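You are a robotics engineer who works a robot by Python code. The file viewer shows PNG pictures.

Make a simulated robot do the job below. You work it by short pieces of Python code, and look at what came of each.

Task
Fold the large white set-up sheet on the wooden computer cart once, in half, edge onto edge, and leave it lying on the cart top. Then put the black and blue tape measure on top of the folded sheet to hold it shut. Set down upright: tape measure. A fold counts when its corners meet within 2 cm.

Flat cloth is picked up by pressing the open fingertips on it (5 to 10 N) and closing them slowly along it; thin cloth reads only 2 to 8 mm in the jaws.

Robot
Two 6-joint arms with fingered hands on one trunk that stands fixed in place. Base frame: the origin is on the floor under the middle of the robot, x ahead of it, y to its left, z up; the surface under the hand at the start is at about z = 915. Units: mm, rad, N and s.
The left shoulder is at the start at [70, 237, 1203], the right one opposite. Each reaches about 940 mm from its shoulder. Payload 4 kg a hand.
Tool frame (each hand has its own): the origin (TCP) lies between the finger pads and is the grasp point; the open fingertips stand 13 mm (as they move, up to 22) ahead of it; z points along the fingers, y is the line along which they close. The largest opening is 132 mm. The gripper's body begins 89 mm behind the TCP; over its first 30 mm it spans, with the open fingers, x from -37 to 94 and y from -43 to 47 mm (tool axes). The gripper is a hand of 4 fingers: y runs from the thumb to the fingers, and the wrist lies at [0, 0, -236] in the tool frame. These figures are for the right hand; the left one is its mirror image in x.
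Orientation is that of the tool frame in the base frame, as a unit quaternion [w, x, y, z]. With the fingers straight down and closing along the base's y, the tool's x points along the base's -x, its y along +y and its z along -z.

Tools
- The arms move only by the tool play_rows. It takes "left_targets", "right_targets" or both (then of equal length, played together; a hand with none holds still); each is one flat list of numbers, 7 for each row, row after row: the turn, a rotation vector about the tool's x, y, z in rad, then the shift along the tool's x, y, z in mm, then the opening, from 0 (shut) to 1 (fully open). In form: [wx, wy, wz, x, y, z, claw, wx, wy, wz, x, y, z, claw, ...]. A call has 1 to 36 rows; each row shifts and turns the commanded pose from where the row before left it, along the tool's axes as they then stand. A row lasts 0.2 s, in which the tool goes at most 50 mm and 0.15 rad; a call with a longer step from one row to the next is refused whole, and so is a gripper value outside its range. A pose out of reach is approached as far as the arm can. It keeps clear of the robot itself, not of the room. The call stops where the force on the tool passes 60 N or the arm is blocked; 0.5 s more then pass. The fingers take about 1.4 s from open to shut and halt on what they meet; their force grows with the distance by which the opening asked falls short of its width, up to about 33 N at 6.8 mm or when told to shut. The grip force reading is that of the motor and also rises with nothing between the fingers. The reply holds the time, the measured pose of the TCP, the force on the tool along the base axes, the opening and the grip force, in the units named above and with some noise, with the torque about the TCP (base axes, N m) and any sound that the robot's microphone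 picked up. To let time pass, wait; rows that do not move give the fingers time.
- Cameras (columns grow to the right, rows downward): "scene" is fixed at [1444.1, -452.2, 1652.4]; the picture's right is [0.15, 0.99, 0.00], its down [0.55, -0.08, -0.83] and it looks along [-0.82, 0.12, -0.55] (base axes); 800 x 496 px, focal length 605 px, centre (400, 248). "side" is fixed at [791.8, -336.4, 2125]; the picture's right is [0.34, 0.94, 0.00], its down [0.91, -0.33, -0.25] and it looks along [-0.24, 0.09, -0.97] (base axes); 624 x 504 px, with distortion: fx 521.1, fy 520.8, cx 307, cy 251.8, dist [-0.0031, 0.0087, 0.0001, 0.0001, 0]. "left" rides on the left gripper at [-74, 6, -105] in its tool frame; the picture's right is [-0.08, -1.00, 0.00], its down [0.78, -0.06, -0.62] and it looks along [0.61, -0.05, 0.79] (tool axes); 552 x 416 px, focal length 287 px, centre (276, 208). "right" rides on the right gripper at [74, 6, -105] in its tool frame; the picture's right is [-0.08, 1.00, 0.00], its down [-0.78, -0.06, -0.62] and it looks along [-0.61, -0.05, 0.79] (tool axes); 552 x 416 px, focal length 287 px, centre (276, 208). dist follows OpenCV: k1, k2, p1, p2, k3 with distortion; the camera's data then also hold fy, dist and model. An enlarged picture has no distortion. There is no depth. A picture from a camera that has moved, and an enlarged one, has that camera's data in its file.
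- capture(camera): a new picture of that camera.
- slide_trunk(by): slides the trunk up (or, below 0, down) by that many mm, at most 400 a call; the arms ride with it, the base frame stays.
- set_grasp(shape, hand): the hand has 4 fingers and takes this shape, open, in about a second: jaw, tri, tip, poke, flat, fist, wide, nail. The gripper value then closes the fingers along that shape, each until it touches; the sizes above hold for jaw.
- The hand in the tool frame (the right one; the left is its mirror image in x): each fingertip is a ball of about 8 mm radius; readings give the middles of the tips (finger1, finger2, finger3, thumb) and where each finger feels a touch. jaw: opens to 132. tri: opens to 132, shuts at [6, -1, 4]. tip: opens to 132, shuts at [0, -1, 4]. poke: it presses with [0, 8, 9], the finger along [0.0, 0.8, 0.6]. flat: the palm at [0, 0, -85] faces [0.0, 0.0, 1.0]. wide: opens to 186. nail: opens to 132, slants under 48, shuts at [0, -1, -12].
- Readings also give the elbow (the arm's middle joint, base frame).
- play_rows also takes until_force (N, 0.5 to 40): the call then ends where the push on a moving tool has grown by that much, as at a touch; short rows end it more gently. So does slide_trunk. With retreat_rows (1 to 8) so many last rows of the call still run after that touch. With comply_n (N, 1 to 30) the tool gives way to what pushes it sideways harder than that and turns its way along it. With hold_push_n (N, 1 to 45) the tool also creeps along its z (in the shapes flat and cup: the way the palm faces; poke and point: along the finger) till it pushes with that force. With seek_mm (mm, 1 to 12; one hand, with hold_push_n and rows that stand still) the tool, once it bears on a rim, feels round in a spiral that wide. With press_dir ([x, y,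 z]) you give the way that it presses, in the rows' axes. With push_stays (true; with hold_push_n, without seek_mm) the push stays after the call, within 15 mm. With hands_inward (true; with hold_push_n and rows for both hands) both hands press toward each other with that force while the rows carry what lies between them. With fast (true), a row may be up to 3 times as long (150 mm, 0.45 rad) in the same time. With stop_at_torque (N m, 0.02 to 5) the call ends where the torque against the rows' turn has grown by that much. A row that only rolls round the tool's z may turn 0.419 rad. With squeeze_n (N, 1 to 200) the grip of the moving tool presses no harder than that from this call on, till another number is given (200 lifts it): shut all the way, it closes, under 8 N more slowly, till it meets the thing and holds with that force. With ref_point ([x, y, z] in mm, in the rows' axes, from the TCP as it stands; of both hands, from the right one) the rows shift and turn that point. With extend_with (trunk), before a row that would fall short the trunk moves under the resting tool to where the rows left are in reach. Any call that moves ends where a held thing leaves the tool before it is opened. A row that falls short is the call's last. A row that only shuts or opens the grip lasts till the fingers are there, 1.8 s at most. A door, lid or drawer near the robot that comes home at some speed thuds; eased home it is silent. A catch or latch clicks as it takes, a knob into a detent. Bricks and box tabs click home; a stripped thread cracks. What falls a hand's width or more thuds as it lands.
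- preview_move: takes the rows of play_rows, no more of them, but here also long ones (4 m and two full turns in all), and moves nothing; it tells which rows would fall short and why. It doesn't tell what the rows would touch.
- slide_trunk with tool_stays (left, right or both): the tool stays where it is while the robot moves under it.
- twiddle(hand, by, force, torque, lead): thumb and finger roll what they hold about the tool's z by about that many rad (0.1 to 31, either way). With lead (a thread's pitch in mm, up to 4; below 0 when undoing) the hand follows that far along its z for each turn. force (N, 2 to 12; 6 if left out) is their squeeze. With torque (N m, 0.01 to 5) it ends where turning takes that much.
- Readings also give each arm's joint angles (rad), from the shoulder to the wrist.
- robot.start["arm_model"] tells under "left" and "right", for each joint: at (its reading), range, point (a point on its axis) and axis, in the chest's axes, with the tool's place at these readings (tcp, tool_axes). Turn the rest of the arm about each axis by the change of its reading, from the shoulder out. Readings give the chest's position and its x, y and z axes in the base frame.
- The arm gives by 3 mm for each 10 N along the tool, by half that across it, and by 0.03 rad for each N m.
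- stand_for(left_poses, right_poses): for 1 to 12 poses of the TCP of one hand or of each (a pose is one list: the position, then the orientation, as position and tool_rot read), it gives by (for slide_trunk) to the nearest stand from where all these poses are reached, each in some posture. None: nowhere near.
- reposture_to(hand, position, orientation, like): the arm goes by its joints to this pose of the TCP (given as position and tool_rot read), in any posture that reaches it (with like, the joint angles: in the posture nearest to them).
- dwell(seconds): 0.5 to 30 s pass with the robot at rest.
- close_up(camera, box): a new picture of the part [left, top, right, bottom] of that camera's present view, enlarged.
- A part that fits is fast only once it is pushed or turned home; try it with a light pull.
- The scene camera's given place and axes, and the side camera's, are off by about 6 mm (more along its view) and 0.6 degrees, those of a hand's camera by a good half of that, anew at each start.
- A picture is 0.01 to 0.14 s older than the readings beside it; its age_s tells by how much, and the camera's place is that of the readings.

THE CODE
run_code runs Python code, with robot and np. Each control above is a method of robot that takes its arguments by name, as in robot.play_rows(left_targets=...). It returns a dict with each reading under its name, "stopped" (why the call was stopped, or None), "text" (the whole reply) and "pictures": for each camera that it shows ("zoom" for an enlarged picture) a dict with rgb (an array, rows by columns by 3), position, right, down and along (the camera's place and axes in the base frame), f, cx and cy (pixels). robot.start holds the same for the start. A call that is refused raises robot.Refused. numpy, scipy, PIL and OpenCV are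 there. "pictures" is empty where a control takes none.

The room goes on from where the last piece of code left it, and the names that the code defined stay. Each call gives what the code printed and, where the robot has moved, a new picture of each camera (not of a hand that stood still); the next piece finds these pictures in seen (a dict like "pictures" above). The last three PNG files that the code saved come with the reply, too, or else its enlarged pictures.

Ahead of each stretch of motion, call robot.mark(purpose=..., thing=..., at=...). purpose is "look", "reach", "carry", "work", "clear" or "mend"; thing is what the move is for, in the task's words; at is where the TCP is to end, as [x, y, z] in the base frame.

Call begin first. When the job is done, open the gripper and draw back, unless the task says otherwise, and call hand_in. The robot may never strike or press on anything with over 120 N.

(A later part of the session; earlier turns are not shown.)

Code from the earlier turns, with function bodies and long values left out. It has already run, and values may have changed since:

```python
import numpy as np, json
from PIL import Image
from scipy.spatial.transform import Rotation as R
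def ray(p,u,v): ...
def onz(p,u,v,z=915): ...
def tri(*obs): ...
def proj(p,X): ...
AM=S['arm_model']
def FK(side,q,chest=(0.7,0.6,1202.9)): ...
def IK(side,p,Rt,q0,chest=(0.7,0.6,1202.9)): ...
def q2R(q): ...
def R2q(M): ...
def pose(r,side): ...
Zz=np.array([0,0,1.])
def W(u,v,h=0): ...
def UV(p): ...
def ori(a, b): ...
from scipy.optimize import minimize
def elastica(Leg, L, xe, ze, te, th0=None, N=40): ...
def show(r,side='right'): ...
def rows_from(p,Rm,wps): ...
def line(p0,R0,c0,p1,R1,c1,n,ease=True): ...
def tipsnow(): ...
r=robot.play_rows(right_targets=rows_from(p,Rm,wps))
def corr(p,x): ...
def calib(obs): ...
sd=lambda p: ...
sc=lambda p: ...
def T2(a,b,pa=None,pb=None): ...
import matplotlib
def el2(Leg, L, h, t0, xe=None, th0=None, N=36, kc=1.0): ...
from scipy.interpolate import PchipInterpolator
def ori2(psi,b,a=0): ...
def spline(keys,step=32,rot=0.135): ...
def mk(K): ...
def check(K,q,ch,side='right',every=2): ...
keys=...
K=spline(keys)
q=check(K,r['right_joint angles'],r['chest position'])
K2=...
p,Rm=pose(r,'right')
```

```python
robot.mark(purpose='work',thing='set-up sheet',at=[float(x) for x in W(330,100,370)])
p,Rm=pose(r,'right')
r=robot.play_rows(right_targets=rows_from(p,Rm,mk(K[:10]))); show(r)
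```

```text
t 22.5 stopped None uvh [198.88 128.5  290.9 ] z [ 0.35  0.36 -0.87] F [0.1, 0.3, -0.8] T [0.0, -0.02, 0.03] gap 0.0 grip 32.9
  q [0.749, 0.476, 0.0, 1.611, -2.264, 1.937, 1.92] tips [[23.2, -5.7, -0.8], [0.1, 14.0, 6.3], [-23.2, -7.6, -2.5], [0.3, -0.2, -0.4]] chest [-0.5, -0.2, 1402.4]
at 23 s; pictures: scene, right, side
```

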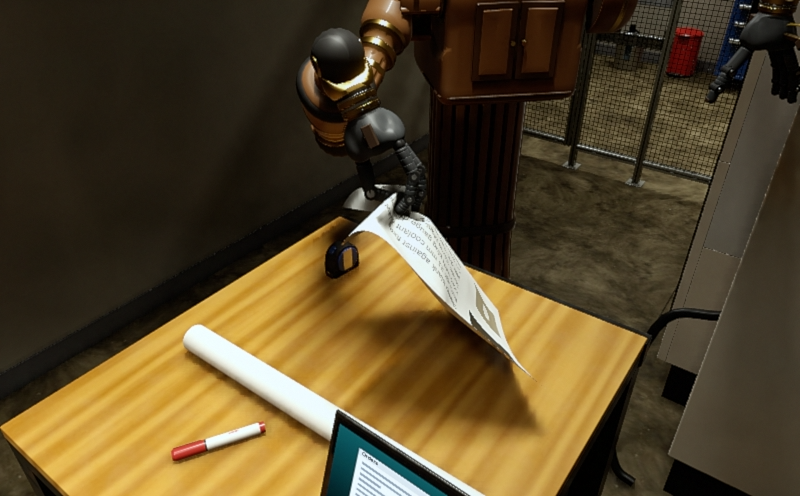

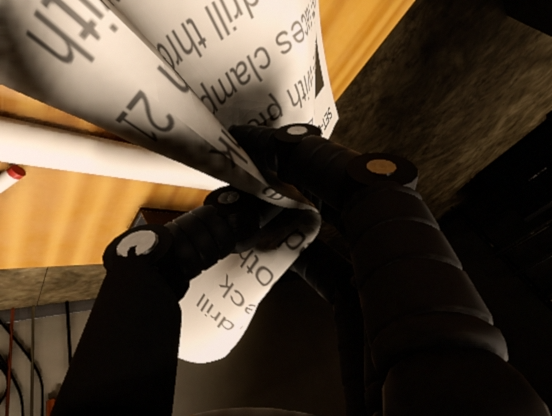

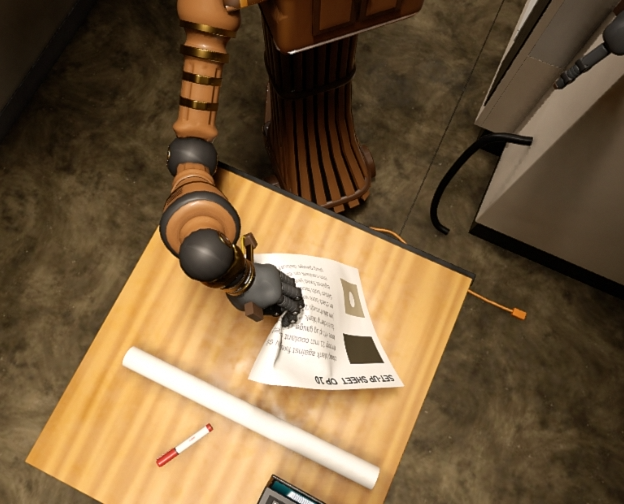

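```python
Zs=robot.close_up(camera='side',box=[220,230,420,410])['pictures']['zoom']; Image.fromarray(Zs['rgb']).save('z2.png')
Zc=robot.close_up(camera='scene',box=[300,160,600,400])['pictures']['zoom']; Image.fromarray(Zc['rgb']).save('z0.png')
for n,a,b in [('B',(358,268),(498,310)),('C',(404,388),(533,378)),('D',(249,379),(347,238))]:
    print(n,*T2(a,b,seen['side'],seen['scene']))
for Leg in [100,120,140,160,180]:
  for t0 in [20,0,-20]:
    th,x,z,_,_=el2(Leg,335,500,np.radians(t0),kc=1); print(Leg,t0,'tip',round(x[-1]),round(z[-1]-500),round(np.degrees(th[-1])))
```

```text
B [280.49 -63.54   1.29] [0.64 0.64]
C [455.17 162.94 109.36] [10.7 10.7]
D [189.18 264.34 300.73] [2.54 2.54]
100 20 tip 114 -282 -85
100 0 tip 97 -299 -86
100 -20 tip 78 -313 -87
120 20 tip 163 -258 -76
120 0 tip 139 -283 -79
120 -20 tip 111 -303 -82
140 20 tip 215 -223 -64
140 0 tip 183 -260 -70
140 -20 tip 147 -289 -75
160 20 tip 262 -177 -50
160 0 tip 225 -230 -59
160 -20 tip 182 -272 -67
180 20 tip 297 -126 -37
180 0 tip 260 -197 -49
180 -20 tip 212 -252 -59
at 23 s; pictures: z2.png, z0.png
```

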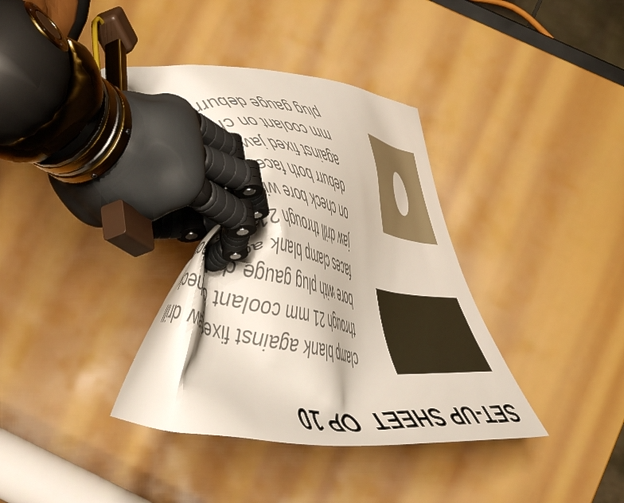

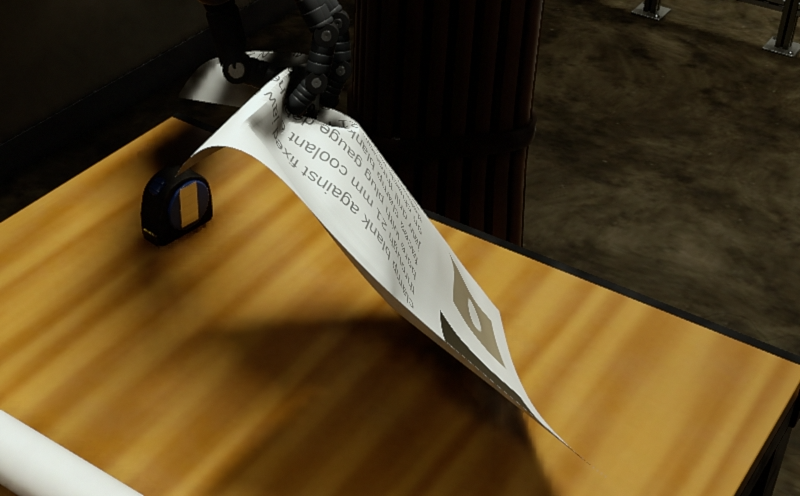

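```python
p,Rm=pose(r,'right')
r=robot.play_rows(right_targets=rows_from(p,Rm,mk(K[10:]))); show(r)
```

```text
t 28.4 stopped None uvh [329.83 102.96 370.8 ] z [ 0.53  0.55 -0.64] F [-0.7, -0.2, -0.5] T [-0.01, 0.02, 0.03] gap 0.0 grip 33.0
  q [0.86, 0.272, 0.0, 1.562, -2.278, 1.705, -0.494] tips [[22.6, -8.0, -2.1], [0.4, 14.5, 7.3], [-22.7, -8.1, -1.7], [-0.1, 2.3, -2.0]] chest [-0.3, -0.2, 1402.4]
at 29 s; pictures: scene, right, side
```

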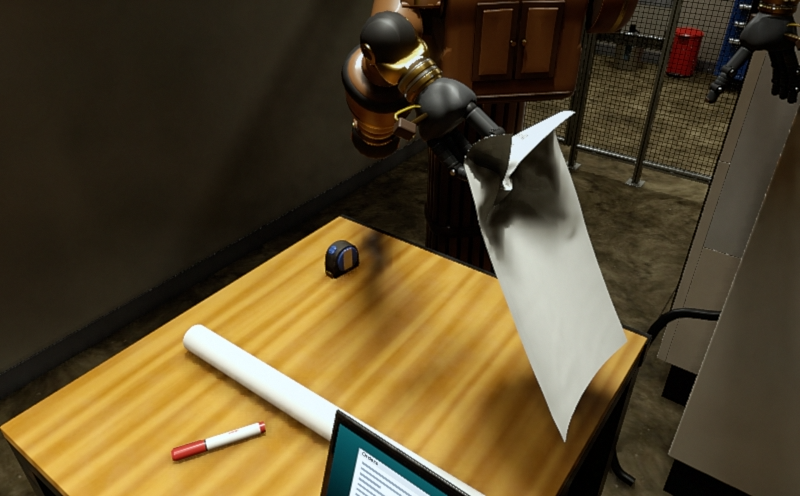

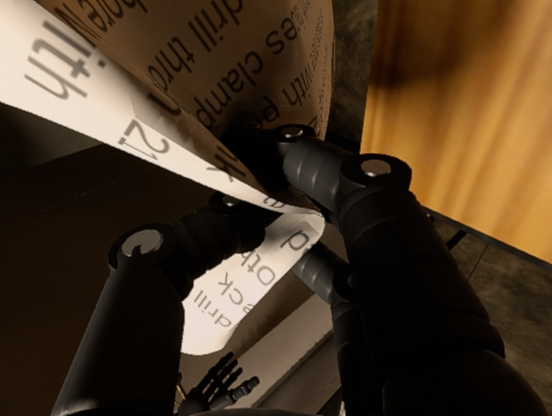

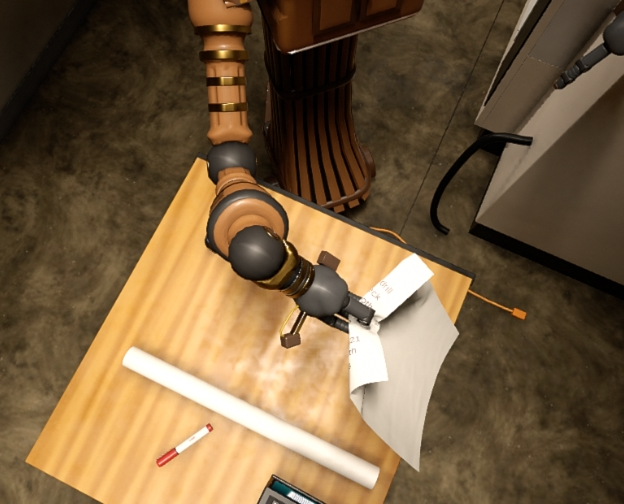

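```python
import time
def snap(sbox=[300,220,500,490],cbox=[400,80,700,470]):
    global Zs,Zc
    Zs=robot.close_up(camera='side',box=sbox)['pictures']['zoom']; Image.fromarray(Zs['rgb']).save('z2.png')
    Zc=robot.close_up(camera='scene',box=cbox)['pictures']['zoom']; Image.fromarray(Zc['rgb']).save('z0.png')
for n,a,b in [('C',(459,333),(627,340)),('B',(419,471),(565,442)),('D',(432,273),(574,112))]:
    print(n,*T2(a,b,seen['side'],seen['scene']))
for i in range(4):
    im=robot.capture(camera='scene')['pictures']['scene']['rgb'].astype(int)
    m=(im[300:460,520:660].min(axis=2)>150); ys,xs=np.nonzero(m); print(xs.max()+520,ys.max()+300)
    time.sleep(.2)
snap()
```

```text
C [529.97   5.38 104.66] [0.68 0.68]
B [537.47 291.32 158.48] [0.38 0.38]
D [387.6    8.24 443.33] [0.13 0.13]
625 440
625 440
625 440
625 440
at 29 s; pictures: z2.png, z0.png
```

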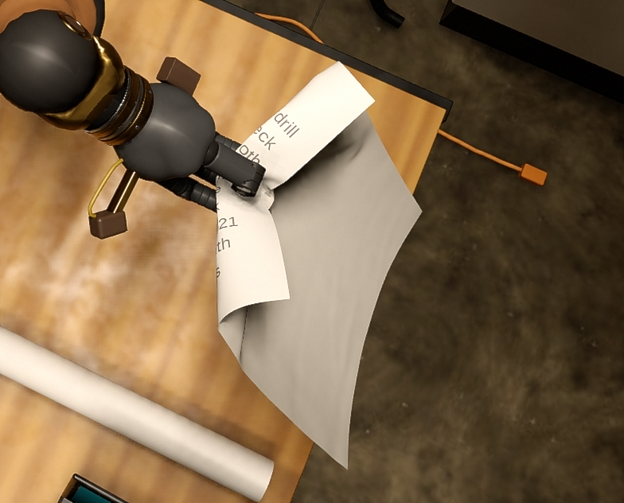

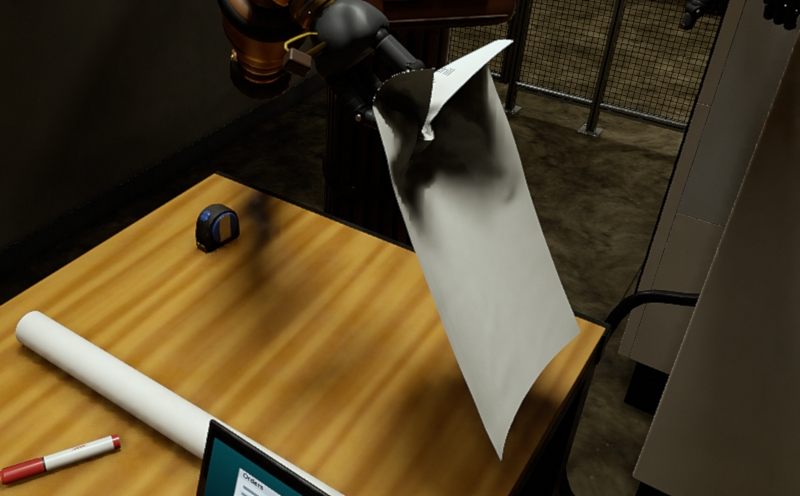

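```python
r=robot.dwell(seconds=1.5); show(r)
snap()
```

```text
t 30.1 stopped None uvh [329.84 102.81 370.7 ] z [ 0.53  0.55 -0.64] F [0.6, -0.6, 0.2] T [0.03, 0.06, -0.04] gap 0.0 grip 32.5
  q [0.86, 0.271, 0.0, 1.562, -2.278, 1.707, -0.494] tips [[22.6, -8.0, -2.1], [0.4, 14.5, 7.3], [-22.7, -8.1, -1.7], [-0.1, 2.3, -2.0]] chest [-0.4, -0.1, 1402.4]
at 30 s; pictures: scene, side, z2.png, z0.png
```

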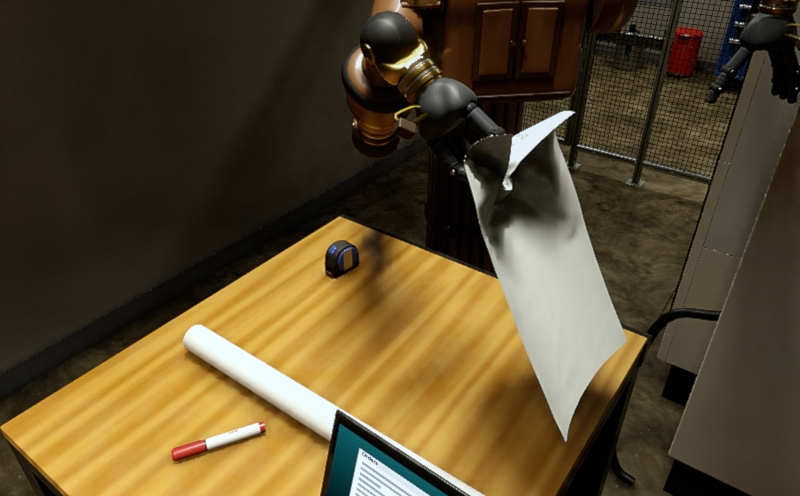

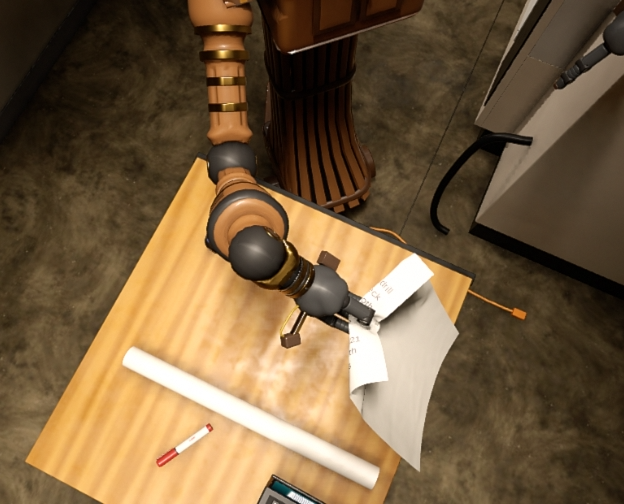

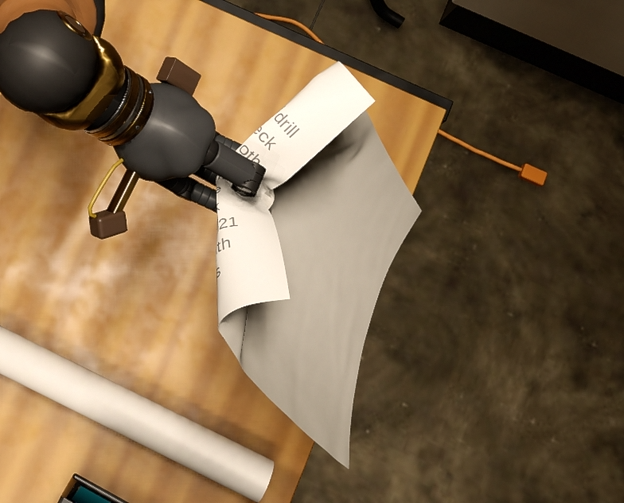

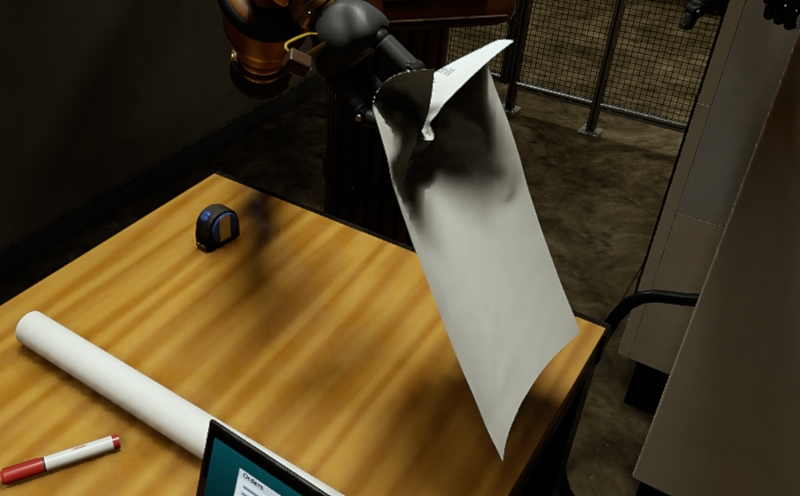

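```python
q=r['right_joint angles']
for dz in [200,250]:
  ch=(0,0,1202.9+dz); print(dz)
  for (u,v,h,b,a) in [(270,90,310,32,-9),(290,90,310,28,-9),(310,90,310,24,-9),(310,90,310,28,-9),(320,90,250,22,-6),(320,90,180,19,-4),(320,90,100,19,-2),(330,90,25,20,0),(330,100,25,20,0),(310,100,25,18,0)]:
    qq,e=IK('right',W(u,v,h),ori2(180,b,a),q,ch); print((u,v,h,b,a),qq,round(e,1))
```

```text
200
(270, 90, 310, 32, -9) [ 0.87  0.3   0.    1.47 -2.29  2.01 -0.55] 0.0
(290, 90, 310, 28, -9) [ 0.91  0.24  0.    1.4  -2.39  2.01 -0.58] 9.2
(310, 90, 310, 24, -9) [ 0.97  0.17  0.    1.29 -2.51  2.01 -0.61] 15.6
(310, 90, 310, 28, -9) [ 0.96  0.19  0.    1.33 -2.46  2.01 -0.6 ] 4.5
(320, 90, 250, 22, -6) [ 0.91  0.11  0.    1.28 -2.67  1.98 -0.67] 0.0
(320, 90, 180, 19, -4) [ 0.82  0.08  0.    1.24 -2.77  1.88 -0.73] 0.0
(320, 90, 100, 19, -2) [ 0.72  0.07  0.    1.18 -2.82  1.7  -0.78] 0.0
(330, 90, 25, 20, 0) [ 0.68  0.04  0.    1.04 -2.85  1.48 -0.82] 0.0
(330, 100, 25, 20, 0) [ 0.7   0.06  0.    0.99 -2.84  1.46 -0.83] 0.0
(310, 100, 25, 18, 0) [ 0.67  0.07  0.    1.05 -2.85  1.51 -0.83] 0.0
250
(270, 90, 310, 32, -9) [ 0.78  0.3   0.    1.47 -2.31  1.93 -0.6 ] 0.0
(290, 90, 310, 28, -9) [ 0.85  0.22  0.    1.38 -2.44  1.97 -0.63] 0.0
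(310, 90, 310, 24, -9) [ 0.92  0.15  0.    1.28 -2.56  2.   -0.66] 0.0
(310, 90, 310, 28, -9) [ 0.88  0.18  0.    1.33 -2.49  1.95 -0.65] 0.0
(320, 90, 250, 22, -6) [ 0.84  0.11  0.    1.26 -2.68  1.89 -0.71] 0.0
(320, 90, 180, 19, -4) [ 0.77  0.08  0.    1.19 -2.78  1.78 -0.76] 0.0
(320, 90, 100, 19, -2) [ 0.69  0.06  0.    1.09 -2.82  1.58 -0.81] 0.0
(330, 90, 25, 20, 0) [ 0.68  0.04  0.    0.89 -2.85  1.34 -0.86] 0.0
(330, 100, 25, 20, 0) [ 0.71  0.05  0.    0.83 -2.84  1.31 -0.88] 0.0
(310, 100, 25, 18, 0) [ 0.68  0.07  0.    0.9  -2.85  1.37 -0.87] 0.0
at 30 s; pictures: none, as the robot has not moved
```

```python
def go(keys,step=30,rot=.12,**kw):
    global r,cur
    K=spline([cur]+list(keys),step=step,rot=rot); p,Rm=pose(r,'right')
    r=robot.play_rows(right_targets=rows_from(p,Rm,mk(K)),**kw); cur=tuple(keys[-1]); show(r)
cur=(330,102,370,180,50,0,0)
robot.mark(purpose='work',thing='set-up sheet',at=[float(x) for x in W(326,100,25)])
go([(265,88,305,180,33,-8,0)],step=20,rot=.06)
snap([280,220,500,490],[350,130,680,480])
```

```text
t 32.1 stopped None uvh [265.66  87.32 307.  ] z [ 0.27  0.48 -0.84] F [0.8, 0.0, -0.8] T [-0.01, 0.02, -0.01] gap 0.0 grip 33.2
  q [0.836, 0.311, 0.0, 1.524, -2.288, 1.993, -0.546] tips [[22.6, -8.0, -2.1], [0.4, 14.5, 7.3], [-22.7, -8.1, -1.7], [0.4, 2.6, -2.5]] chest [-0.6, -0.2, 1402.4]
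at 33 s; pictures: scene, right, side, z2.png, z0.png
```

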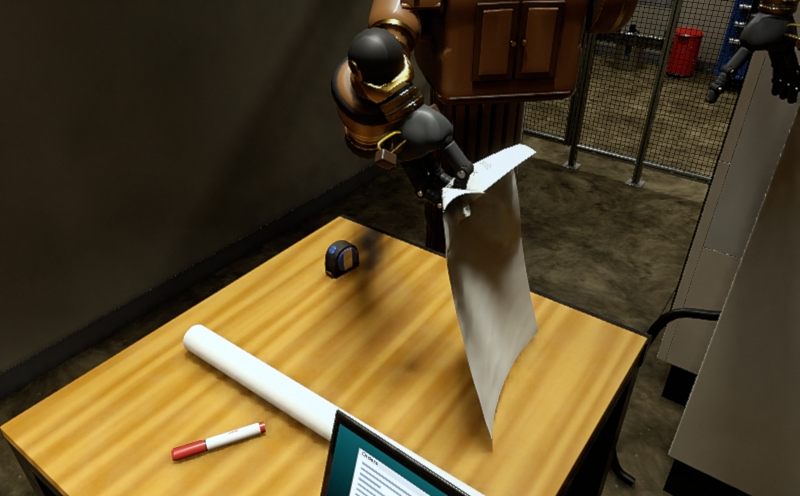

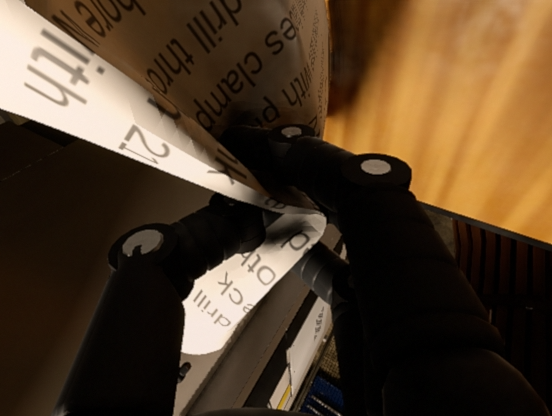

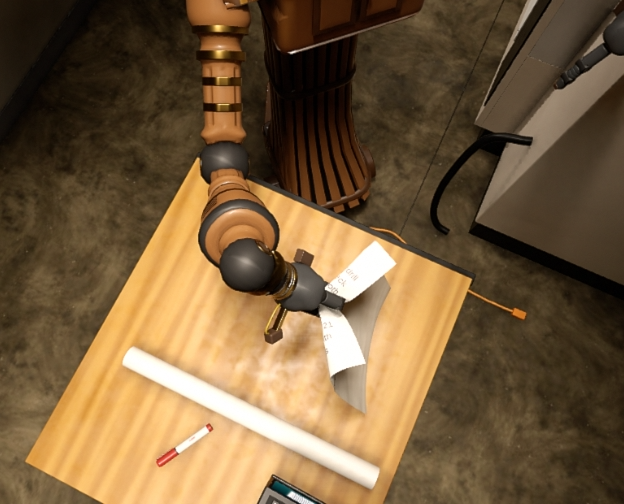

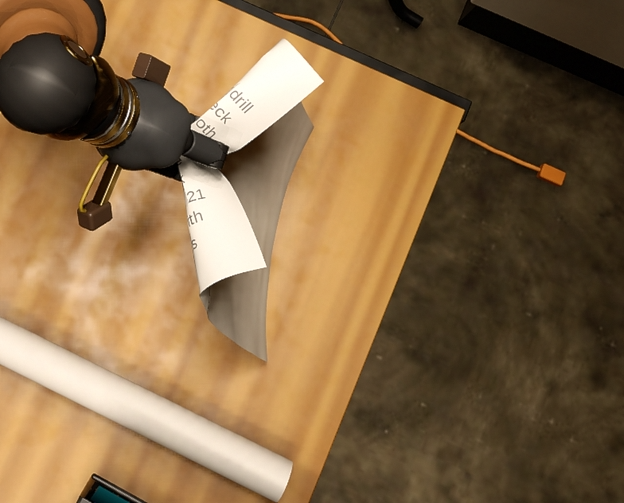

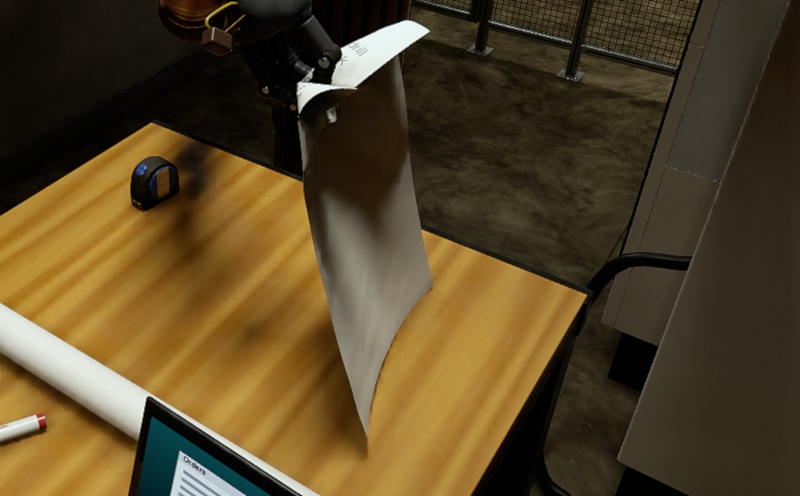

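```python
for n,a,b in [('C',(313,127),(433,289)),('B',(266,363),(367,441)),('D',(324,81),(430,33)),('A',(266,267),(357,88))]:
    print(n,*T2(a,b))
```

```text
C [370.32 -51.24  -4.86] [0.44 0.44]
B [423.36 238.25  25.2 ] [1.16 1.16]
D [337.34  -6.01 364.25] [0.79 0.79]
A [348.57 169.51 378.86] [3.71 3.71]
at 33 s; pictures: none, as the robot has not moved
```

```python
go([(272,88,285,175,31,-10,0),(285,90,235,175,26,-8,0)],step=14,rot=.05)
snap([260,220,480,490],[350,150,680,480])
```

```text
t 34.5 stopped None uvh [284.24  91.39 236.8 ] z [ 0.2   0.42 -0.89] F [-0.8, -0.6, -0.4] T [0.0, 0.01, 0.0] gap 0.0 grip 33.1
  q [0.808, 0.22, 0.0, 1.393, -2.477, 1.962, -0.555] tips [[22.6, -8.0, -2.1], [0.1, 14.7, 8.1], [-22.7, -8.1, -1.7], [0.4, 2.6, -2.5]] chest [-0.3, -0.1, 1402.4]
at 35 s; pictures: scene, right, side, z2.png, z0.png
```

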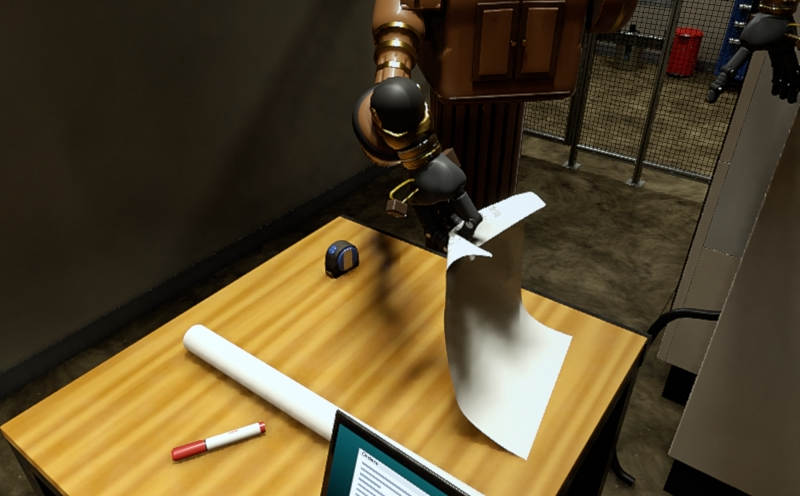

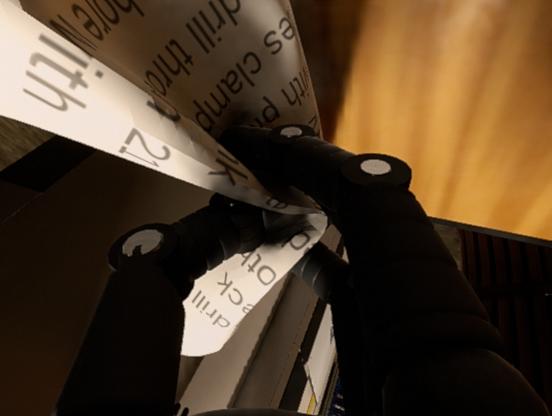

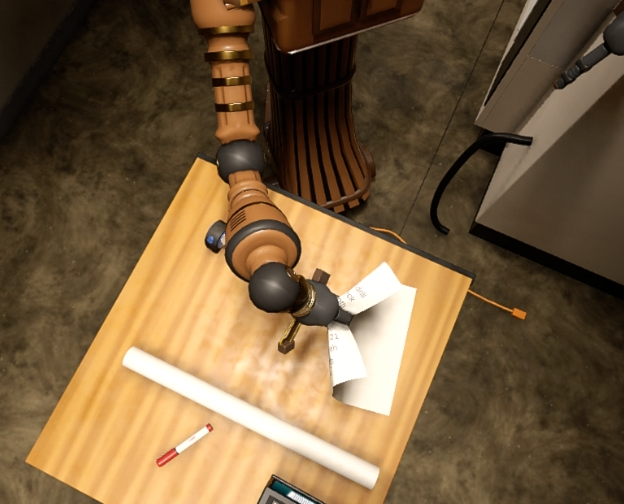

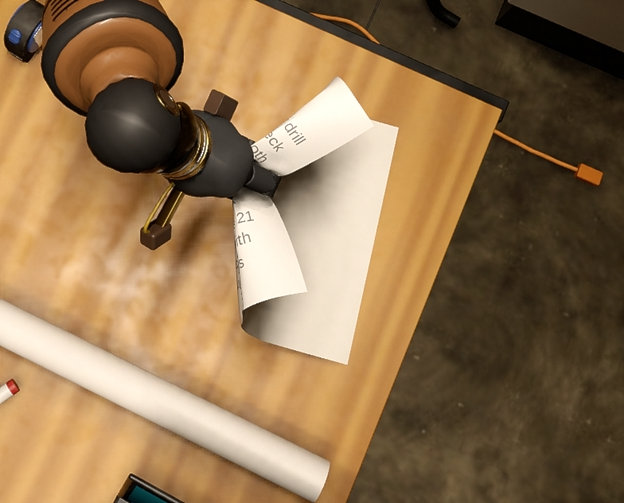

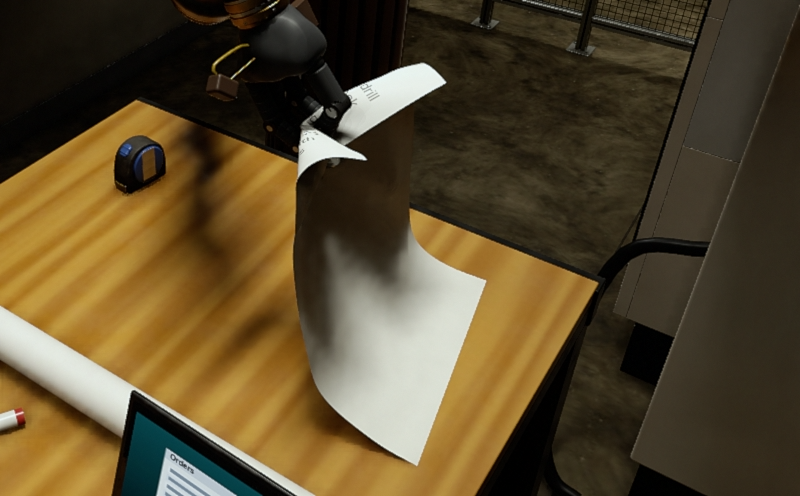

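```python
for n,a,b in [('C',(398.5,127.5),(486,281)),('B',(347,364),(417,465)),('D',(373,123),(445,82)),('A',(306,292),(366,159))]:
    print(n,*T2(a,b), UV(onz(sd(Zs),*a)))
```

```text
C [425.94 -74.46  -0.39] [0.64 0.64] [426.48 -74.65   0.  ]
B [473.05 218.64   1.02] [0.16 0.16] [473.35 218.55   0.  ]
D [367.41   7.59 293.29] [0.82 0.82] [394.8  -66.86   0.  ]
A [369.22 180.38 295.67] [0.19 0.19] [396.73 161.16   0.  ]
at 35 s; pictures: none, as the robot has not moved
```

```python
for Leg,kc in [(110,1),(110,.1),(110,.03)]:
    print('Leg',Leg,'kc',kc,' columns: edge ahead of the hand by 260,220,180,140,100,60')
    for h in [237,200,160,120,90,60,35]:
        row=[]; th=np.r_[np.linspace(-1.8,-np.pi,max(4,int(h/330*36*1.2))),np.full(36,-np.pi)][:36]
        for xe in [-260,-220,-180,-140,-100,-60]:
            if np.hypot(xe,h)>322: row.append('     -     '); continue
            th,x2,z2,Fh,N2=el2(Leg,330,h,np.radians(-105),xe=xe,th0=th,kc=kc); row.append('%5.2f(%4d)'%(Fh/max(N2,1),N2))
        print('  h',h,*row)
q=r['right_joint angles']; ch=r['chest position']
for (u,v,h,b,a) in [(396,80,25,22,0),(396,80,25,24,-4),(396,80,25,26,0),(420,77,25,26,-4),(350,88,70,22,-3),(280,98,90,20,0)]:
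    qq,e=IK('right',W(u,v,h),ori2(189,b,a),q,ch); print((u,v,h,b,a),qq,round(e,1))
```

```text
Leg 110 kc 1  columns: edge ahead of the hand by 260,220,180,140,100,60
  h 237      -           -       0.36( 173)  0.55( 247)  0.53( 324)  0.47( 374)
  h 200      -       0.07( 139)  0.56( 305)  0.53( 435)  0.44( 510)  0.37( 541)
  h 160 -1.47(  93)  0.61( 386)  0.55( 627)  0.43( 756)  0.32( 790)  0.25( 768)
  h 120  0.63( 422)  0.65( 355)  0.72( 295)  0.87( 243)  1.21( 184)  1.99( 124)
  h 90  0.77(1196)  1.05( 670)  1.51( 438)  0.18( 563)  0.05( 624)  0.04( 708)
  h 60  0.37( 508)  0.34( 480)  0.33( 451)  0.35( 423)  0.39( 380)  0.47( 330)
  h 35  0.21( 821)  0.18( 812)  0.17( 800)  0.16( 781)  0.16( 753)  0.17( 713)
Leg 110 kc 0.1  columns: edge ahead of the hand by 260,220,180,140,100,60
  h 237      -           -       0.29( 163)  0.49( 220)  0.50( 276)  0.46( 317)
  h 200      -       0.06( 139)  0.49( 264)  0.49( 359)  0.43( 415)  0.38( 440)
  h 160 -0.70( 114)  0.52( 338)  0.50( 497)  0.41( 581)  0.34( 608)  0.28( 599)
  h 120  0.57( 397)  0.54( 731)  0.40( 878)  0.29( 892)  0.21( 846)  0.16( 781)
  h 90  0.67( 914)  0.43(1291)  0.27(1307)  0.17(1187)  0.10(1047)  0.06( 918)
  h 60  0.47( 399)  0.44( 373)  0.45( 346)  0.48( 315)  0.55( 280)  0.67( 239)
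  h 35  1.11( 455)  1.18( 340)  0.62( 428)  0.24( 515)  0.12( 582)  0.13( 654)
Leg 110 kc 0.03  columns: edge ahead of the hand by 260,220,180,140,100,60
  h 237      -           -       0.24( 156)  0.42( 205)  0.45( 246)  0.43( 278)
  h 200      -       0.06( 139)  0.43( 241)  0.44( 313)  0.40( 352)  0.37( 369)
  h 160 -0.40( 126)  0.46( 314)  0.44( 430)  0.37( 484)  0.32( 498)  0.27( 488)
  h 120  0.54( 387)  0.48( 630)  0.35( 720)  0.26( 712)  0.20( 669)  0.16( 617)
  h 90  0.61( 820)  0.37(1066)  0.23(1034)  0.14( 919)  0.09( 807)  0.07( 710)
  h 60  0.44(1877)  0.18(1765)  0.06(1416) -0.00(1132) -0.03( 933) -0.04( 791)
  h 35  1.22( 280)  0.84( 313)  0.58( 360)  0.28( 426)  0.06( 487)  0.07( 537)
(396, 80, 25, 22, 0) [ 0.82 -0.03  0.    0.78 -2.86  1.33 -0.98] 4.6
(396, 80, 25, 24, -4) [ 0.85 -0.01  0.    0.71 -2.79  1.33 -1.01] 0.0
(396, 80, 25, 26, 0) [ 0.77 -0.02  0.    0.85 -2.83  1.31 -0.98] 0.0
(420, 77, 25, 26, -4) [ 0.91 -0.03  0.    0.59 -2.77  1.24 -1.03] 0.0
(350, 88, 70, 22, -3) [ 0.75  0.04  0.    1.04 -2.79  1.56 -0.96] 0.0
(280, 98, 90, 20, 0) [ 0.62  0.14  0.    1.31 -2.76  1.7  -0.94] 0.0
at 35 s; pictures: none, as the robot has not moved
```

```python
a=robot.close_up(camera='side',box=[400,0,624,330])['pictures']['zoom']; Image.fromarray((255*(a['rgb']/255.)**.65).astype('uint8')).save('z0.png'); Ma=a
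b=robot.close_up(camera='scene',box=[560,0,800,496])['pictures']['zoom']; Image.fromarray((255*(b['rgb']/255.)**.65).astype('uint8')).save('z1.png'); Mb=b
c=robot.capture(camera='left')['pictures']['left']; Image.fromarray(c['rgb']).resize((1104,832)).save('z2.png'); Mc=c
```

```text
at 35 s; pictures: z0.png, z1.png, z2.png
```

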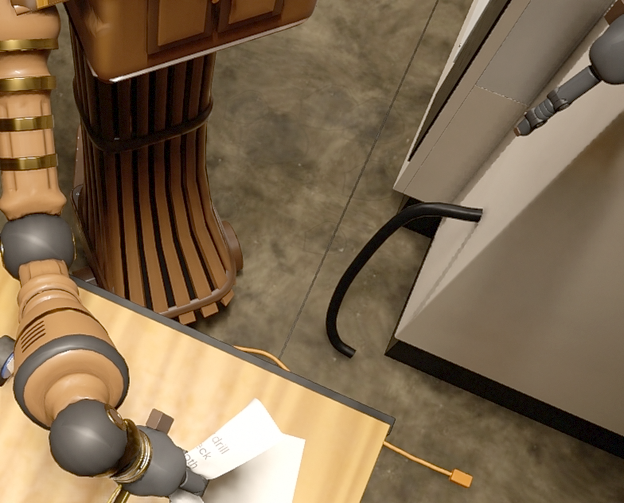

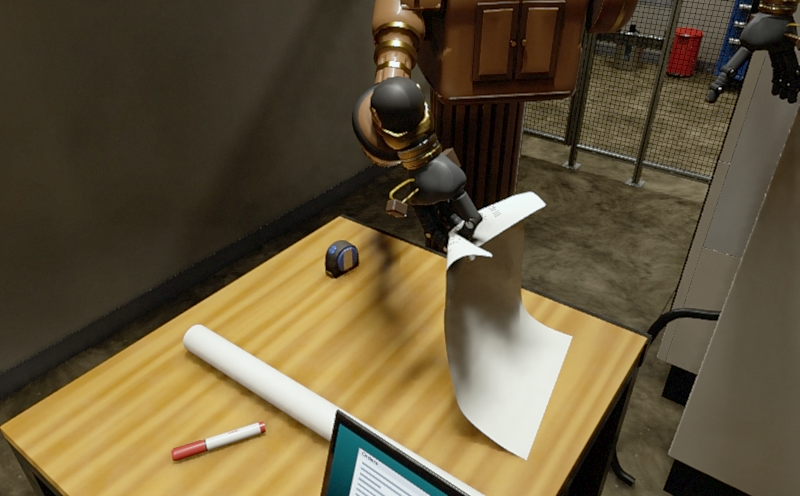

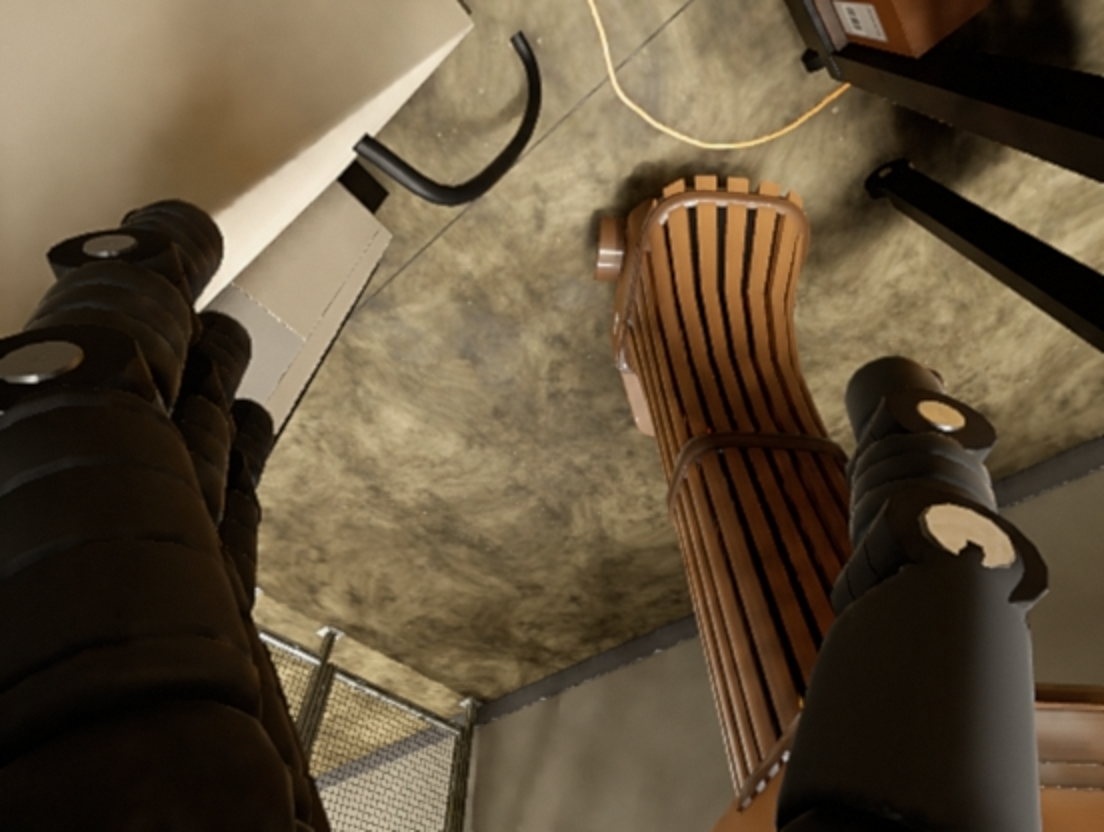

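```python
print('corner',tri((sd(Ma),395,336),(Mc,236.5,12),(sc(seen['scene']),668,453)))
print('hose',tri((sd(Ma),482,214),(Mc,181,71.5),(sc(seen['scene']),722,315)))
print('corner2',tri((sd(Ma),394,188),(Mc,196,117.5),(sc(seen['scene']),657,357)))
c0=tri((sd(Ma),395,336),(Mc,236.5,12))[0]
print('bottom edges',onz(sd(Ma),624,434,c0[2]),onz(sd(Ma),440,222,c0[2]),onz(Mc,190,68,c0[2]))
for z in [500,900,1300,1700]: print(z,proj(sc(seen['scene']),[c0[0],c0[1],z]),proj(sd(Ma),[c0[0],c0[1],z]),proj(Mc,[c0[0],c0[1],min(z,1200)])*2)
print('c2 edges',onz(sd(Ma),475,0,100), onz(Mc,135,225,100))
```

```text
corner (array([416.22, 500.99, 175.57]), array([3.42, 7.51, 4.28]))
hose (array([317.29, 595.27, 608.59]), array([3.91, 4.22, 1.53]))
corner2 (array([ 24.88, 678.55, 165.06]), array([3.17, 8.17, 5.21]))
bottom edges [841.89 936.38 168.69] [157.61 750.79 168.69] [228.34 686.54 168.69]
500 [701.01 373.8 ] [443.97 290.46] [446.44  48.98]
900 [749.12 247.1 ] [531.35 203.99] [367.66 109.98]
1300 [815.41  72.52] [688.89  48.07] [134.67 290.41]
1700 [ 912.59 -183.4 ] [1057.82 -317.06] [134.67 290.41]
c2 edges [-495.78 1202.98  100.  ] [-676.25 1120.21  100.  ]
at 35 s; pictures: none, as the robot has not moved
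```

```python
ch=r['chest position']
Cc=W(426.3,-74.5); Bc=W(473.2,218.6); tt=(Bc-Cc)/np.linalg.norm(Bc-Cc); nn=np.cross(Zz,tt); print(nn,tt)
def Sx(n,t,h=0): return Cc+n*nn+t*tt+h*Zz
def oriL(az,tilt):
    # az: direction (deg, base) from fingertips toward the wrist side; finger row is the lower side
    d=np.array([np.cos(np.radians(az)),np.sin(np.radians(az)),0]); s,c=np.sin(np.radians(tilt)),np.cos(np.radians(tilt))
    z=-s*d-c*Zz; y=c*d-s*Zz; return np.c_[np.cross(y,z),y,z]
RL=oriL(115,36); cl=.2; tipL=np.array([0,8+66*cl,5.])
def tcpL(P,Rm=None): Rm=RL if Rm is None else Rm; return P+8*Zz-Rm@tipL
ql=np.array(r['left_joint angles'])
for P in [Sx(-35,24,0),Sx(-35,24,60),Sx(-35,-40,40),Sx(-50,70,0),Sx(-50,70,70)]:
    qt,e=IK('left',tcpL(P),RL,[.6,-.3,0,1.1,-2.4,1.3,-1.5],ch); print(tcpL(P),qt,round(e,1),FK('left',qt,ch)[2][3])
def spheres(side,q):
    p,Rm,pts=FK(side,q,ch); sh,el,wr=pts[1],pts[3],pts[5]; o=[]
    for t in (.35,.65,1): o.append((sh+(el-sh)*t,68))
    for t in (.25,.5,.75,1): o.append((el+(wr-el)*t,62 if t<.7 else 50))
    sx=-1 if side=='left' else 1
    for v,rad in [((0,0,-170),45),((0,0,-110),55),((sx*78,5,-110),25),((0,60,-45),45),((0,-62,-45),28),((0,70,0),35),((0,-72,0),14)]: o.append((p+Rm@np.array(v),rad))
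    return o
def dwedge(P):
    d=P[:2]-np.array([416,501]); a=d@np.array([.7,.714]); b=d@np.array([-.714,.7])
    return np.hypot(min(a,0),min(b,0)) if (a<0 or b<0) else -min(a,b)
def dbox(P,lo,hi): return np.linalg.norm(np.maximum(0,np.maximum(np.array(lo)-P,P-np.array(hi))))
def clear(q):
    s=spheres('left',q)
    return (min(dwedge(P)-k for P,k in s), min(dbox(P,(-150,-170,0),(170,170,1580))-k for P,k in s[3:]), min(dbox(UV(P),(-200,-160,-915),(545,700,0))-k for P,k in s))
print('now',clear(ql))
qt,_=IK('left',tcpL(Sx(-35,24,70)),RL,[.6,-.3,0,1.1,-2.4,1.3,-1.5],ch)
for t in np.linspace(0,1,11): q=ql+(qt-ql)*t; print(round(t,1),FK('left',q,ch)[0].round(),np.round(clear(q)))
```

```text
[ 0.57  0.82 -0.  ] [ 0.82 -0.57  0.  ]
[670.1  -75.07 939.51] [ 0.57 -0.33  0.    1.05 -2.86  1.3  -1.04] 5.5 [ 277.54  120.6  1133.13]
[670.1  -75.07 999.51] [ 0.59 -0.34  0.    1.19 -2.86  1.45 -0.99] 10.2 [ 282.03  115.35 1139.01]
[617.48 -38.63 979.51] [ 0.39 -0.33  0.    1.45 -2.86  1.54 -1.03] 9.2 [ 227.27  121.37 1100.63]
[ 699.37 -113.59  939.51] [ 0.73 -0.36  0.    0.75 -2.86  1.15 -1.01] 4.5 [ 317.68  111.34 1174.42]
[ 699.37 -113.59 1009.51] [ 0.74 -0.37  0.    0.94 -2.86  1.34 -0.96] 11.2 [ 316.9   106.06 1176.54]
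now (np.float64(28.52946283815176), np.float64(212.4798627943302), np.float64(449.60172829314234))
0.0 [ 434.  370. 1268.] [ 29. 212. 450.]
0.1 [ 473.  415. 1272.] [  6. 268. 458.]
0.2 [ 506.  459. 1259.] [-31. 315. 461.]
0.3 [ 536.  493. 1226.] [-59. 345. 453.]
0.4 [ 566.  507. 1176.] [-66. 347. 426.]
0.5 [ 597.  492. 1114.] [-66. 321. 375.]
0.6 [ 630.  441. 1051.] [-49. 273. 299.]
0.7 [661. 351. 998.] [ 26. 212. 200.]
0.8 [684. 228. 969.] [116. 156. 101.]
0.9 [691.  82. 972.] [232. 130. -12.]
1.0 [ 672.  -73. 1009.] [333. 135.  16.]
at 35 s; pictures: none, as the robot has not moved
```

```python
for az,ti in [(115,42),(115,46),(108,40),(120,46)]:
    Rm=oriL(az,ti); print(az,ti)
    for P in [Sx(-35,24,0),Sx(-35,24,60),Sx(-35,-40,40),Sx(-50,70,0),Sx(-50,70,70)]:
        qt,e=IK('left',tcpL(P,Rm),Rm,[.6,-.3,0,1.1,-2.4,1.3,-1.5],ch); print('  ',qt,round(e,1))
rgL=np.array(AM['left']['range']); idx=[0,1,3,4,5,6]
def full(x): q=np.zeros(7); q[idx]=x; return q
def pathclear(qa,qb,n=13):
    c=np.array([clear(qa+(qb-qa)*t) for t in np.linspace(0,1,n)])
    P=np.array([FK('left',qa+(qb-qa)*t,ch)[0] for t in np.linspace(0,1,n)]); d=P[-1]-P[0]; L=np.linalg.norm(d); d/=L
    s=np.clip((P-P[0])@d,0,L); dev=np.linalg.norm(P-P[0]-s[:,None]*d,axis=1).max()
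    return c,dev,min(P[0,2],P[-1,2])-P[:,2].min()
def cost(x):
    qa,qb=full(x[:6]),full(x[6:]); c,dev,sink=pathclear(qa,qb)
    pa,Ra,_=FK('left',qa,ch); pb,Rb,_=FK('left',qb,ch); p0,R0,_=FK('left',ql,ch)
    m=np.sum(np.maximum(0,95-c[:,0])**2)+np.sum(np.maximum(0,70-c[:,1])**2)+np.sum(np.maximum(0,100-c[:,2])**2)
    mv=np.linalg.norm(pa-p0)+np.linalg.norm(pb-pa)+np.linalg.norm(pb-tcpL(Sx(-35,24,70)))+150*(R.from_matrix(R0.T@Ra).magnitude()+R.from_matrix(Ra.T@Rb).magnitude()+R.from_matrix(Rb.T@oriL(115,44)).magnitude())
    return m/10+max(0,dev-110)**2+max(0,sink-25)**2+mv
bd=[(lo+.08,hi-.08) for lo,hi in rgL[idx]]*2; bd[1]=(1.95,2.48); bd[7]=(0.0,1.0)
best=None
for x0 in [np.r_[[-.3,2.3,2.4,-1.0,1.0,-1.2],[-.3,.7,2.4,-1.9,1.3,-1.2]],np.r_[[-.5,2.3,2.3,-1.0,.7,-1.2],[-.5,.5,2.2,-1.9,1.0,-1.2]]]:
    s=minimize(cost,x0,bounds=bd,method='L-BFGS-B',options={'maxiter':40}); print(s.fun,s.x)
    if best is None or s.fun<best.fun: best=s
qa,qb=full(best.x[:6]),full(best.x[6:]); c,dev,sink=pathclear(qa,qb); print(c.round(),dev,sink)
for q in (qa,qb): p,Rm,pts=FK('left',q,ch); print(p,Rm[:,2],Rm[:,1],pts[3],pts[5])
```

```text
115 42
   [ 0.51 -0.31  0.    1.11 -2.78  1.26 -1.08] 0.0
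   [ 0.53 -0.34  0.    1.26 -2.83  1.4  -1.01] 0.0
   [ 0.34 -0.32  0.    1.5  -2.81  1.49 -1.05] 0.0
   [ 0.66 -0.34  0.    0.85 -2.79  1.13 -1.06] 0.0
   [ 0.66 -0.38  0.    1.05 -2.85  1.31 -0.98] 0.0
115 46
   [ 0.49 -0.29  0.    1.13 -2.7   1.23 -1.11] 0.0
   [ 0.5  -0.32  0.    1.28 -2.75  1.37 -1.03] 0.0
   [ 0.32 -0.29  0.    1.51 -2.72  1.44 -1.07] 0.0
   [ 0.63 -0.33  0.    0.88 -2.7   1.1  -1.11] 0.0
   [ 0.62 -0.36  0.    1.09 -2.77  1.28 -1.01] 0.0
108 40
   [ 0.58 -0.3   0.    1.02 -2.76  1.32 -1.17] 0.0
   [ 0.59 -0.33  0.    1.18 -2.79  1.46 -1.09] 0.0
   [ 0.4  -0.3   0.    1.43 -2.78  1.56 -1.13] 0.0
   [ 0.75 -0.33  0.    0.72 -2.75  1.16 -1.17] 0.0
   [ 0.73 -0.36  0.    0.95 -2.8   1.36 -1.07] 0.0
120 46
   [ 0.45 -0.32  0.    1.18 -2.76  1.19 -1.04] 0.0
   [ 0.46 -0.35  0.    1.33 -2.81  1.33 -0.96] 0.0
   [ 0.28 -0.32  0.    1.55 -2.78  1.4  -1.01] 0.0
   [ 0.58 -0.35  0.    0.95 -2.77  1.07 -1.03] 0.0
   [ 0.58 -0.39  0.    1.14 -2.84  1.24 -0.94] 0.0
753.0334690388393 [-0.27  2.48  2.42 -0.97  0.26 -0.63  0.29  0.51  2.4  -2.05  1.93 -0.44]
753.4309432574667 [-0.3   2.48  2.41 -1.03  0.23 -0.58  0.32  0.62  2.41 -1.99  1.92 -0.43]
[[123. 175. 366.]
 [111. 194. 376.]
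 [102. 197. 383.]
 [ 95. 197. 387.]
 [ 89. 198. 387.]
 [ 86. 199. 384.]
 [ 86. 201. 379.]
 [ 89. 202. 370.]
 [ 94. 204. 360.]
 [101. 204. 349.]
 [110. 198. 337.]
 [121. 178. 326.]
 [136. 155. 316.]] 35.17218846278413 3.9317643273107024
[ 437.08  232.38 1210.54] [ 0.3  -0.34 -0.89] [-0.23  0.88 -0.41] [ 174.9   456.84 1666.92] [ 365.63  312.12 1421.31]
[ 454.29  192.18 1183.89] [ 0.34 -0.45 -0.83] [-0.26  0.8  -0.54] [ 189.68  412.68 1112.92] [ 374.09  299.11 1378.88]
at 35 s; pictures: none, as the robot has not moved
```

```python
cam={'position':np.array([74,6,-105.]),'right':np.array([-.0766,.997,0]),'down':np.array([-.7841,-.0602,-.6177]),'along':np.array([-.6158,-.0474,.7864]),'f':286.6,'cx':276,'cy':208}
def onx(u,v,x): o,d=ray(cam,u,v); return o+d*(x-o[0])/d[0]
for name,tip,j3,j2,th3,th2 in [('open',(452,122),(481,123),(511,180),(78,206),(62,265)),('gap80',(378,130),(433,123),(508,178),(124,202),(46,272)),('gap65',(365,128),(421,122),(499,177),(139,201),(53,270)),('gap8',(292,137),(347,125),(431,167),(206,199),(113,248))]:
    print(name,'tip',onx(*tip,23),'dist',onx(*j3,32),'mid',onx(*j2,33),'thumb',onx(*th3,9),onx(*th2,11))
```

```text
open tip [23.   75.53 10.91] dist [ 32.    71.54 -12.03] mid [ 33.    58.85 -47.33] thumb [  9.   -79.8  -12.79] [ 11.   -64.87 -46.5 ]
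gap80 tip [23.   44.44  8.3 ] dist [32.   57.03 -9.23] mid [ 33.    58.72 -46.43] thumb [  9.   -60.88 -12.01] [ 11.   -68.36 -48.99]
gap65 tip [23.   39.82 11.23] dist [32.   53.59 -7.66] mid [ 33.    57.02 -45.77] thumb [  9.   -54.65 -11.98] [ 11.   -66.58 -48.34]
gap8 tip [23.    8.78  7.51] dist [32.   28.36 -5.56] mid [ 33.    43.64 -39.2 ] thumb [  9.   -26.82 -13.51] [ 11.   -51.56 -40.29]
at 35 s; pictures: none, as the robot has not moved
```

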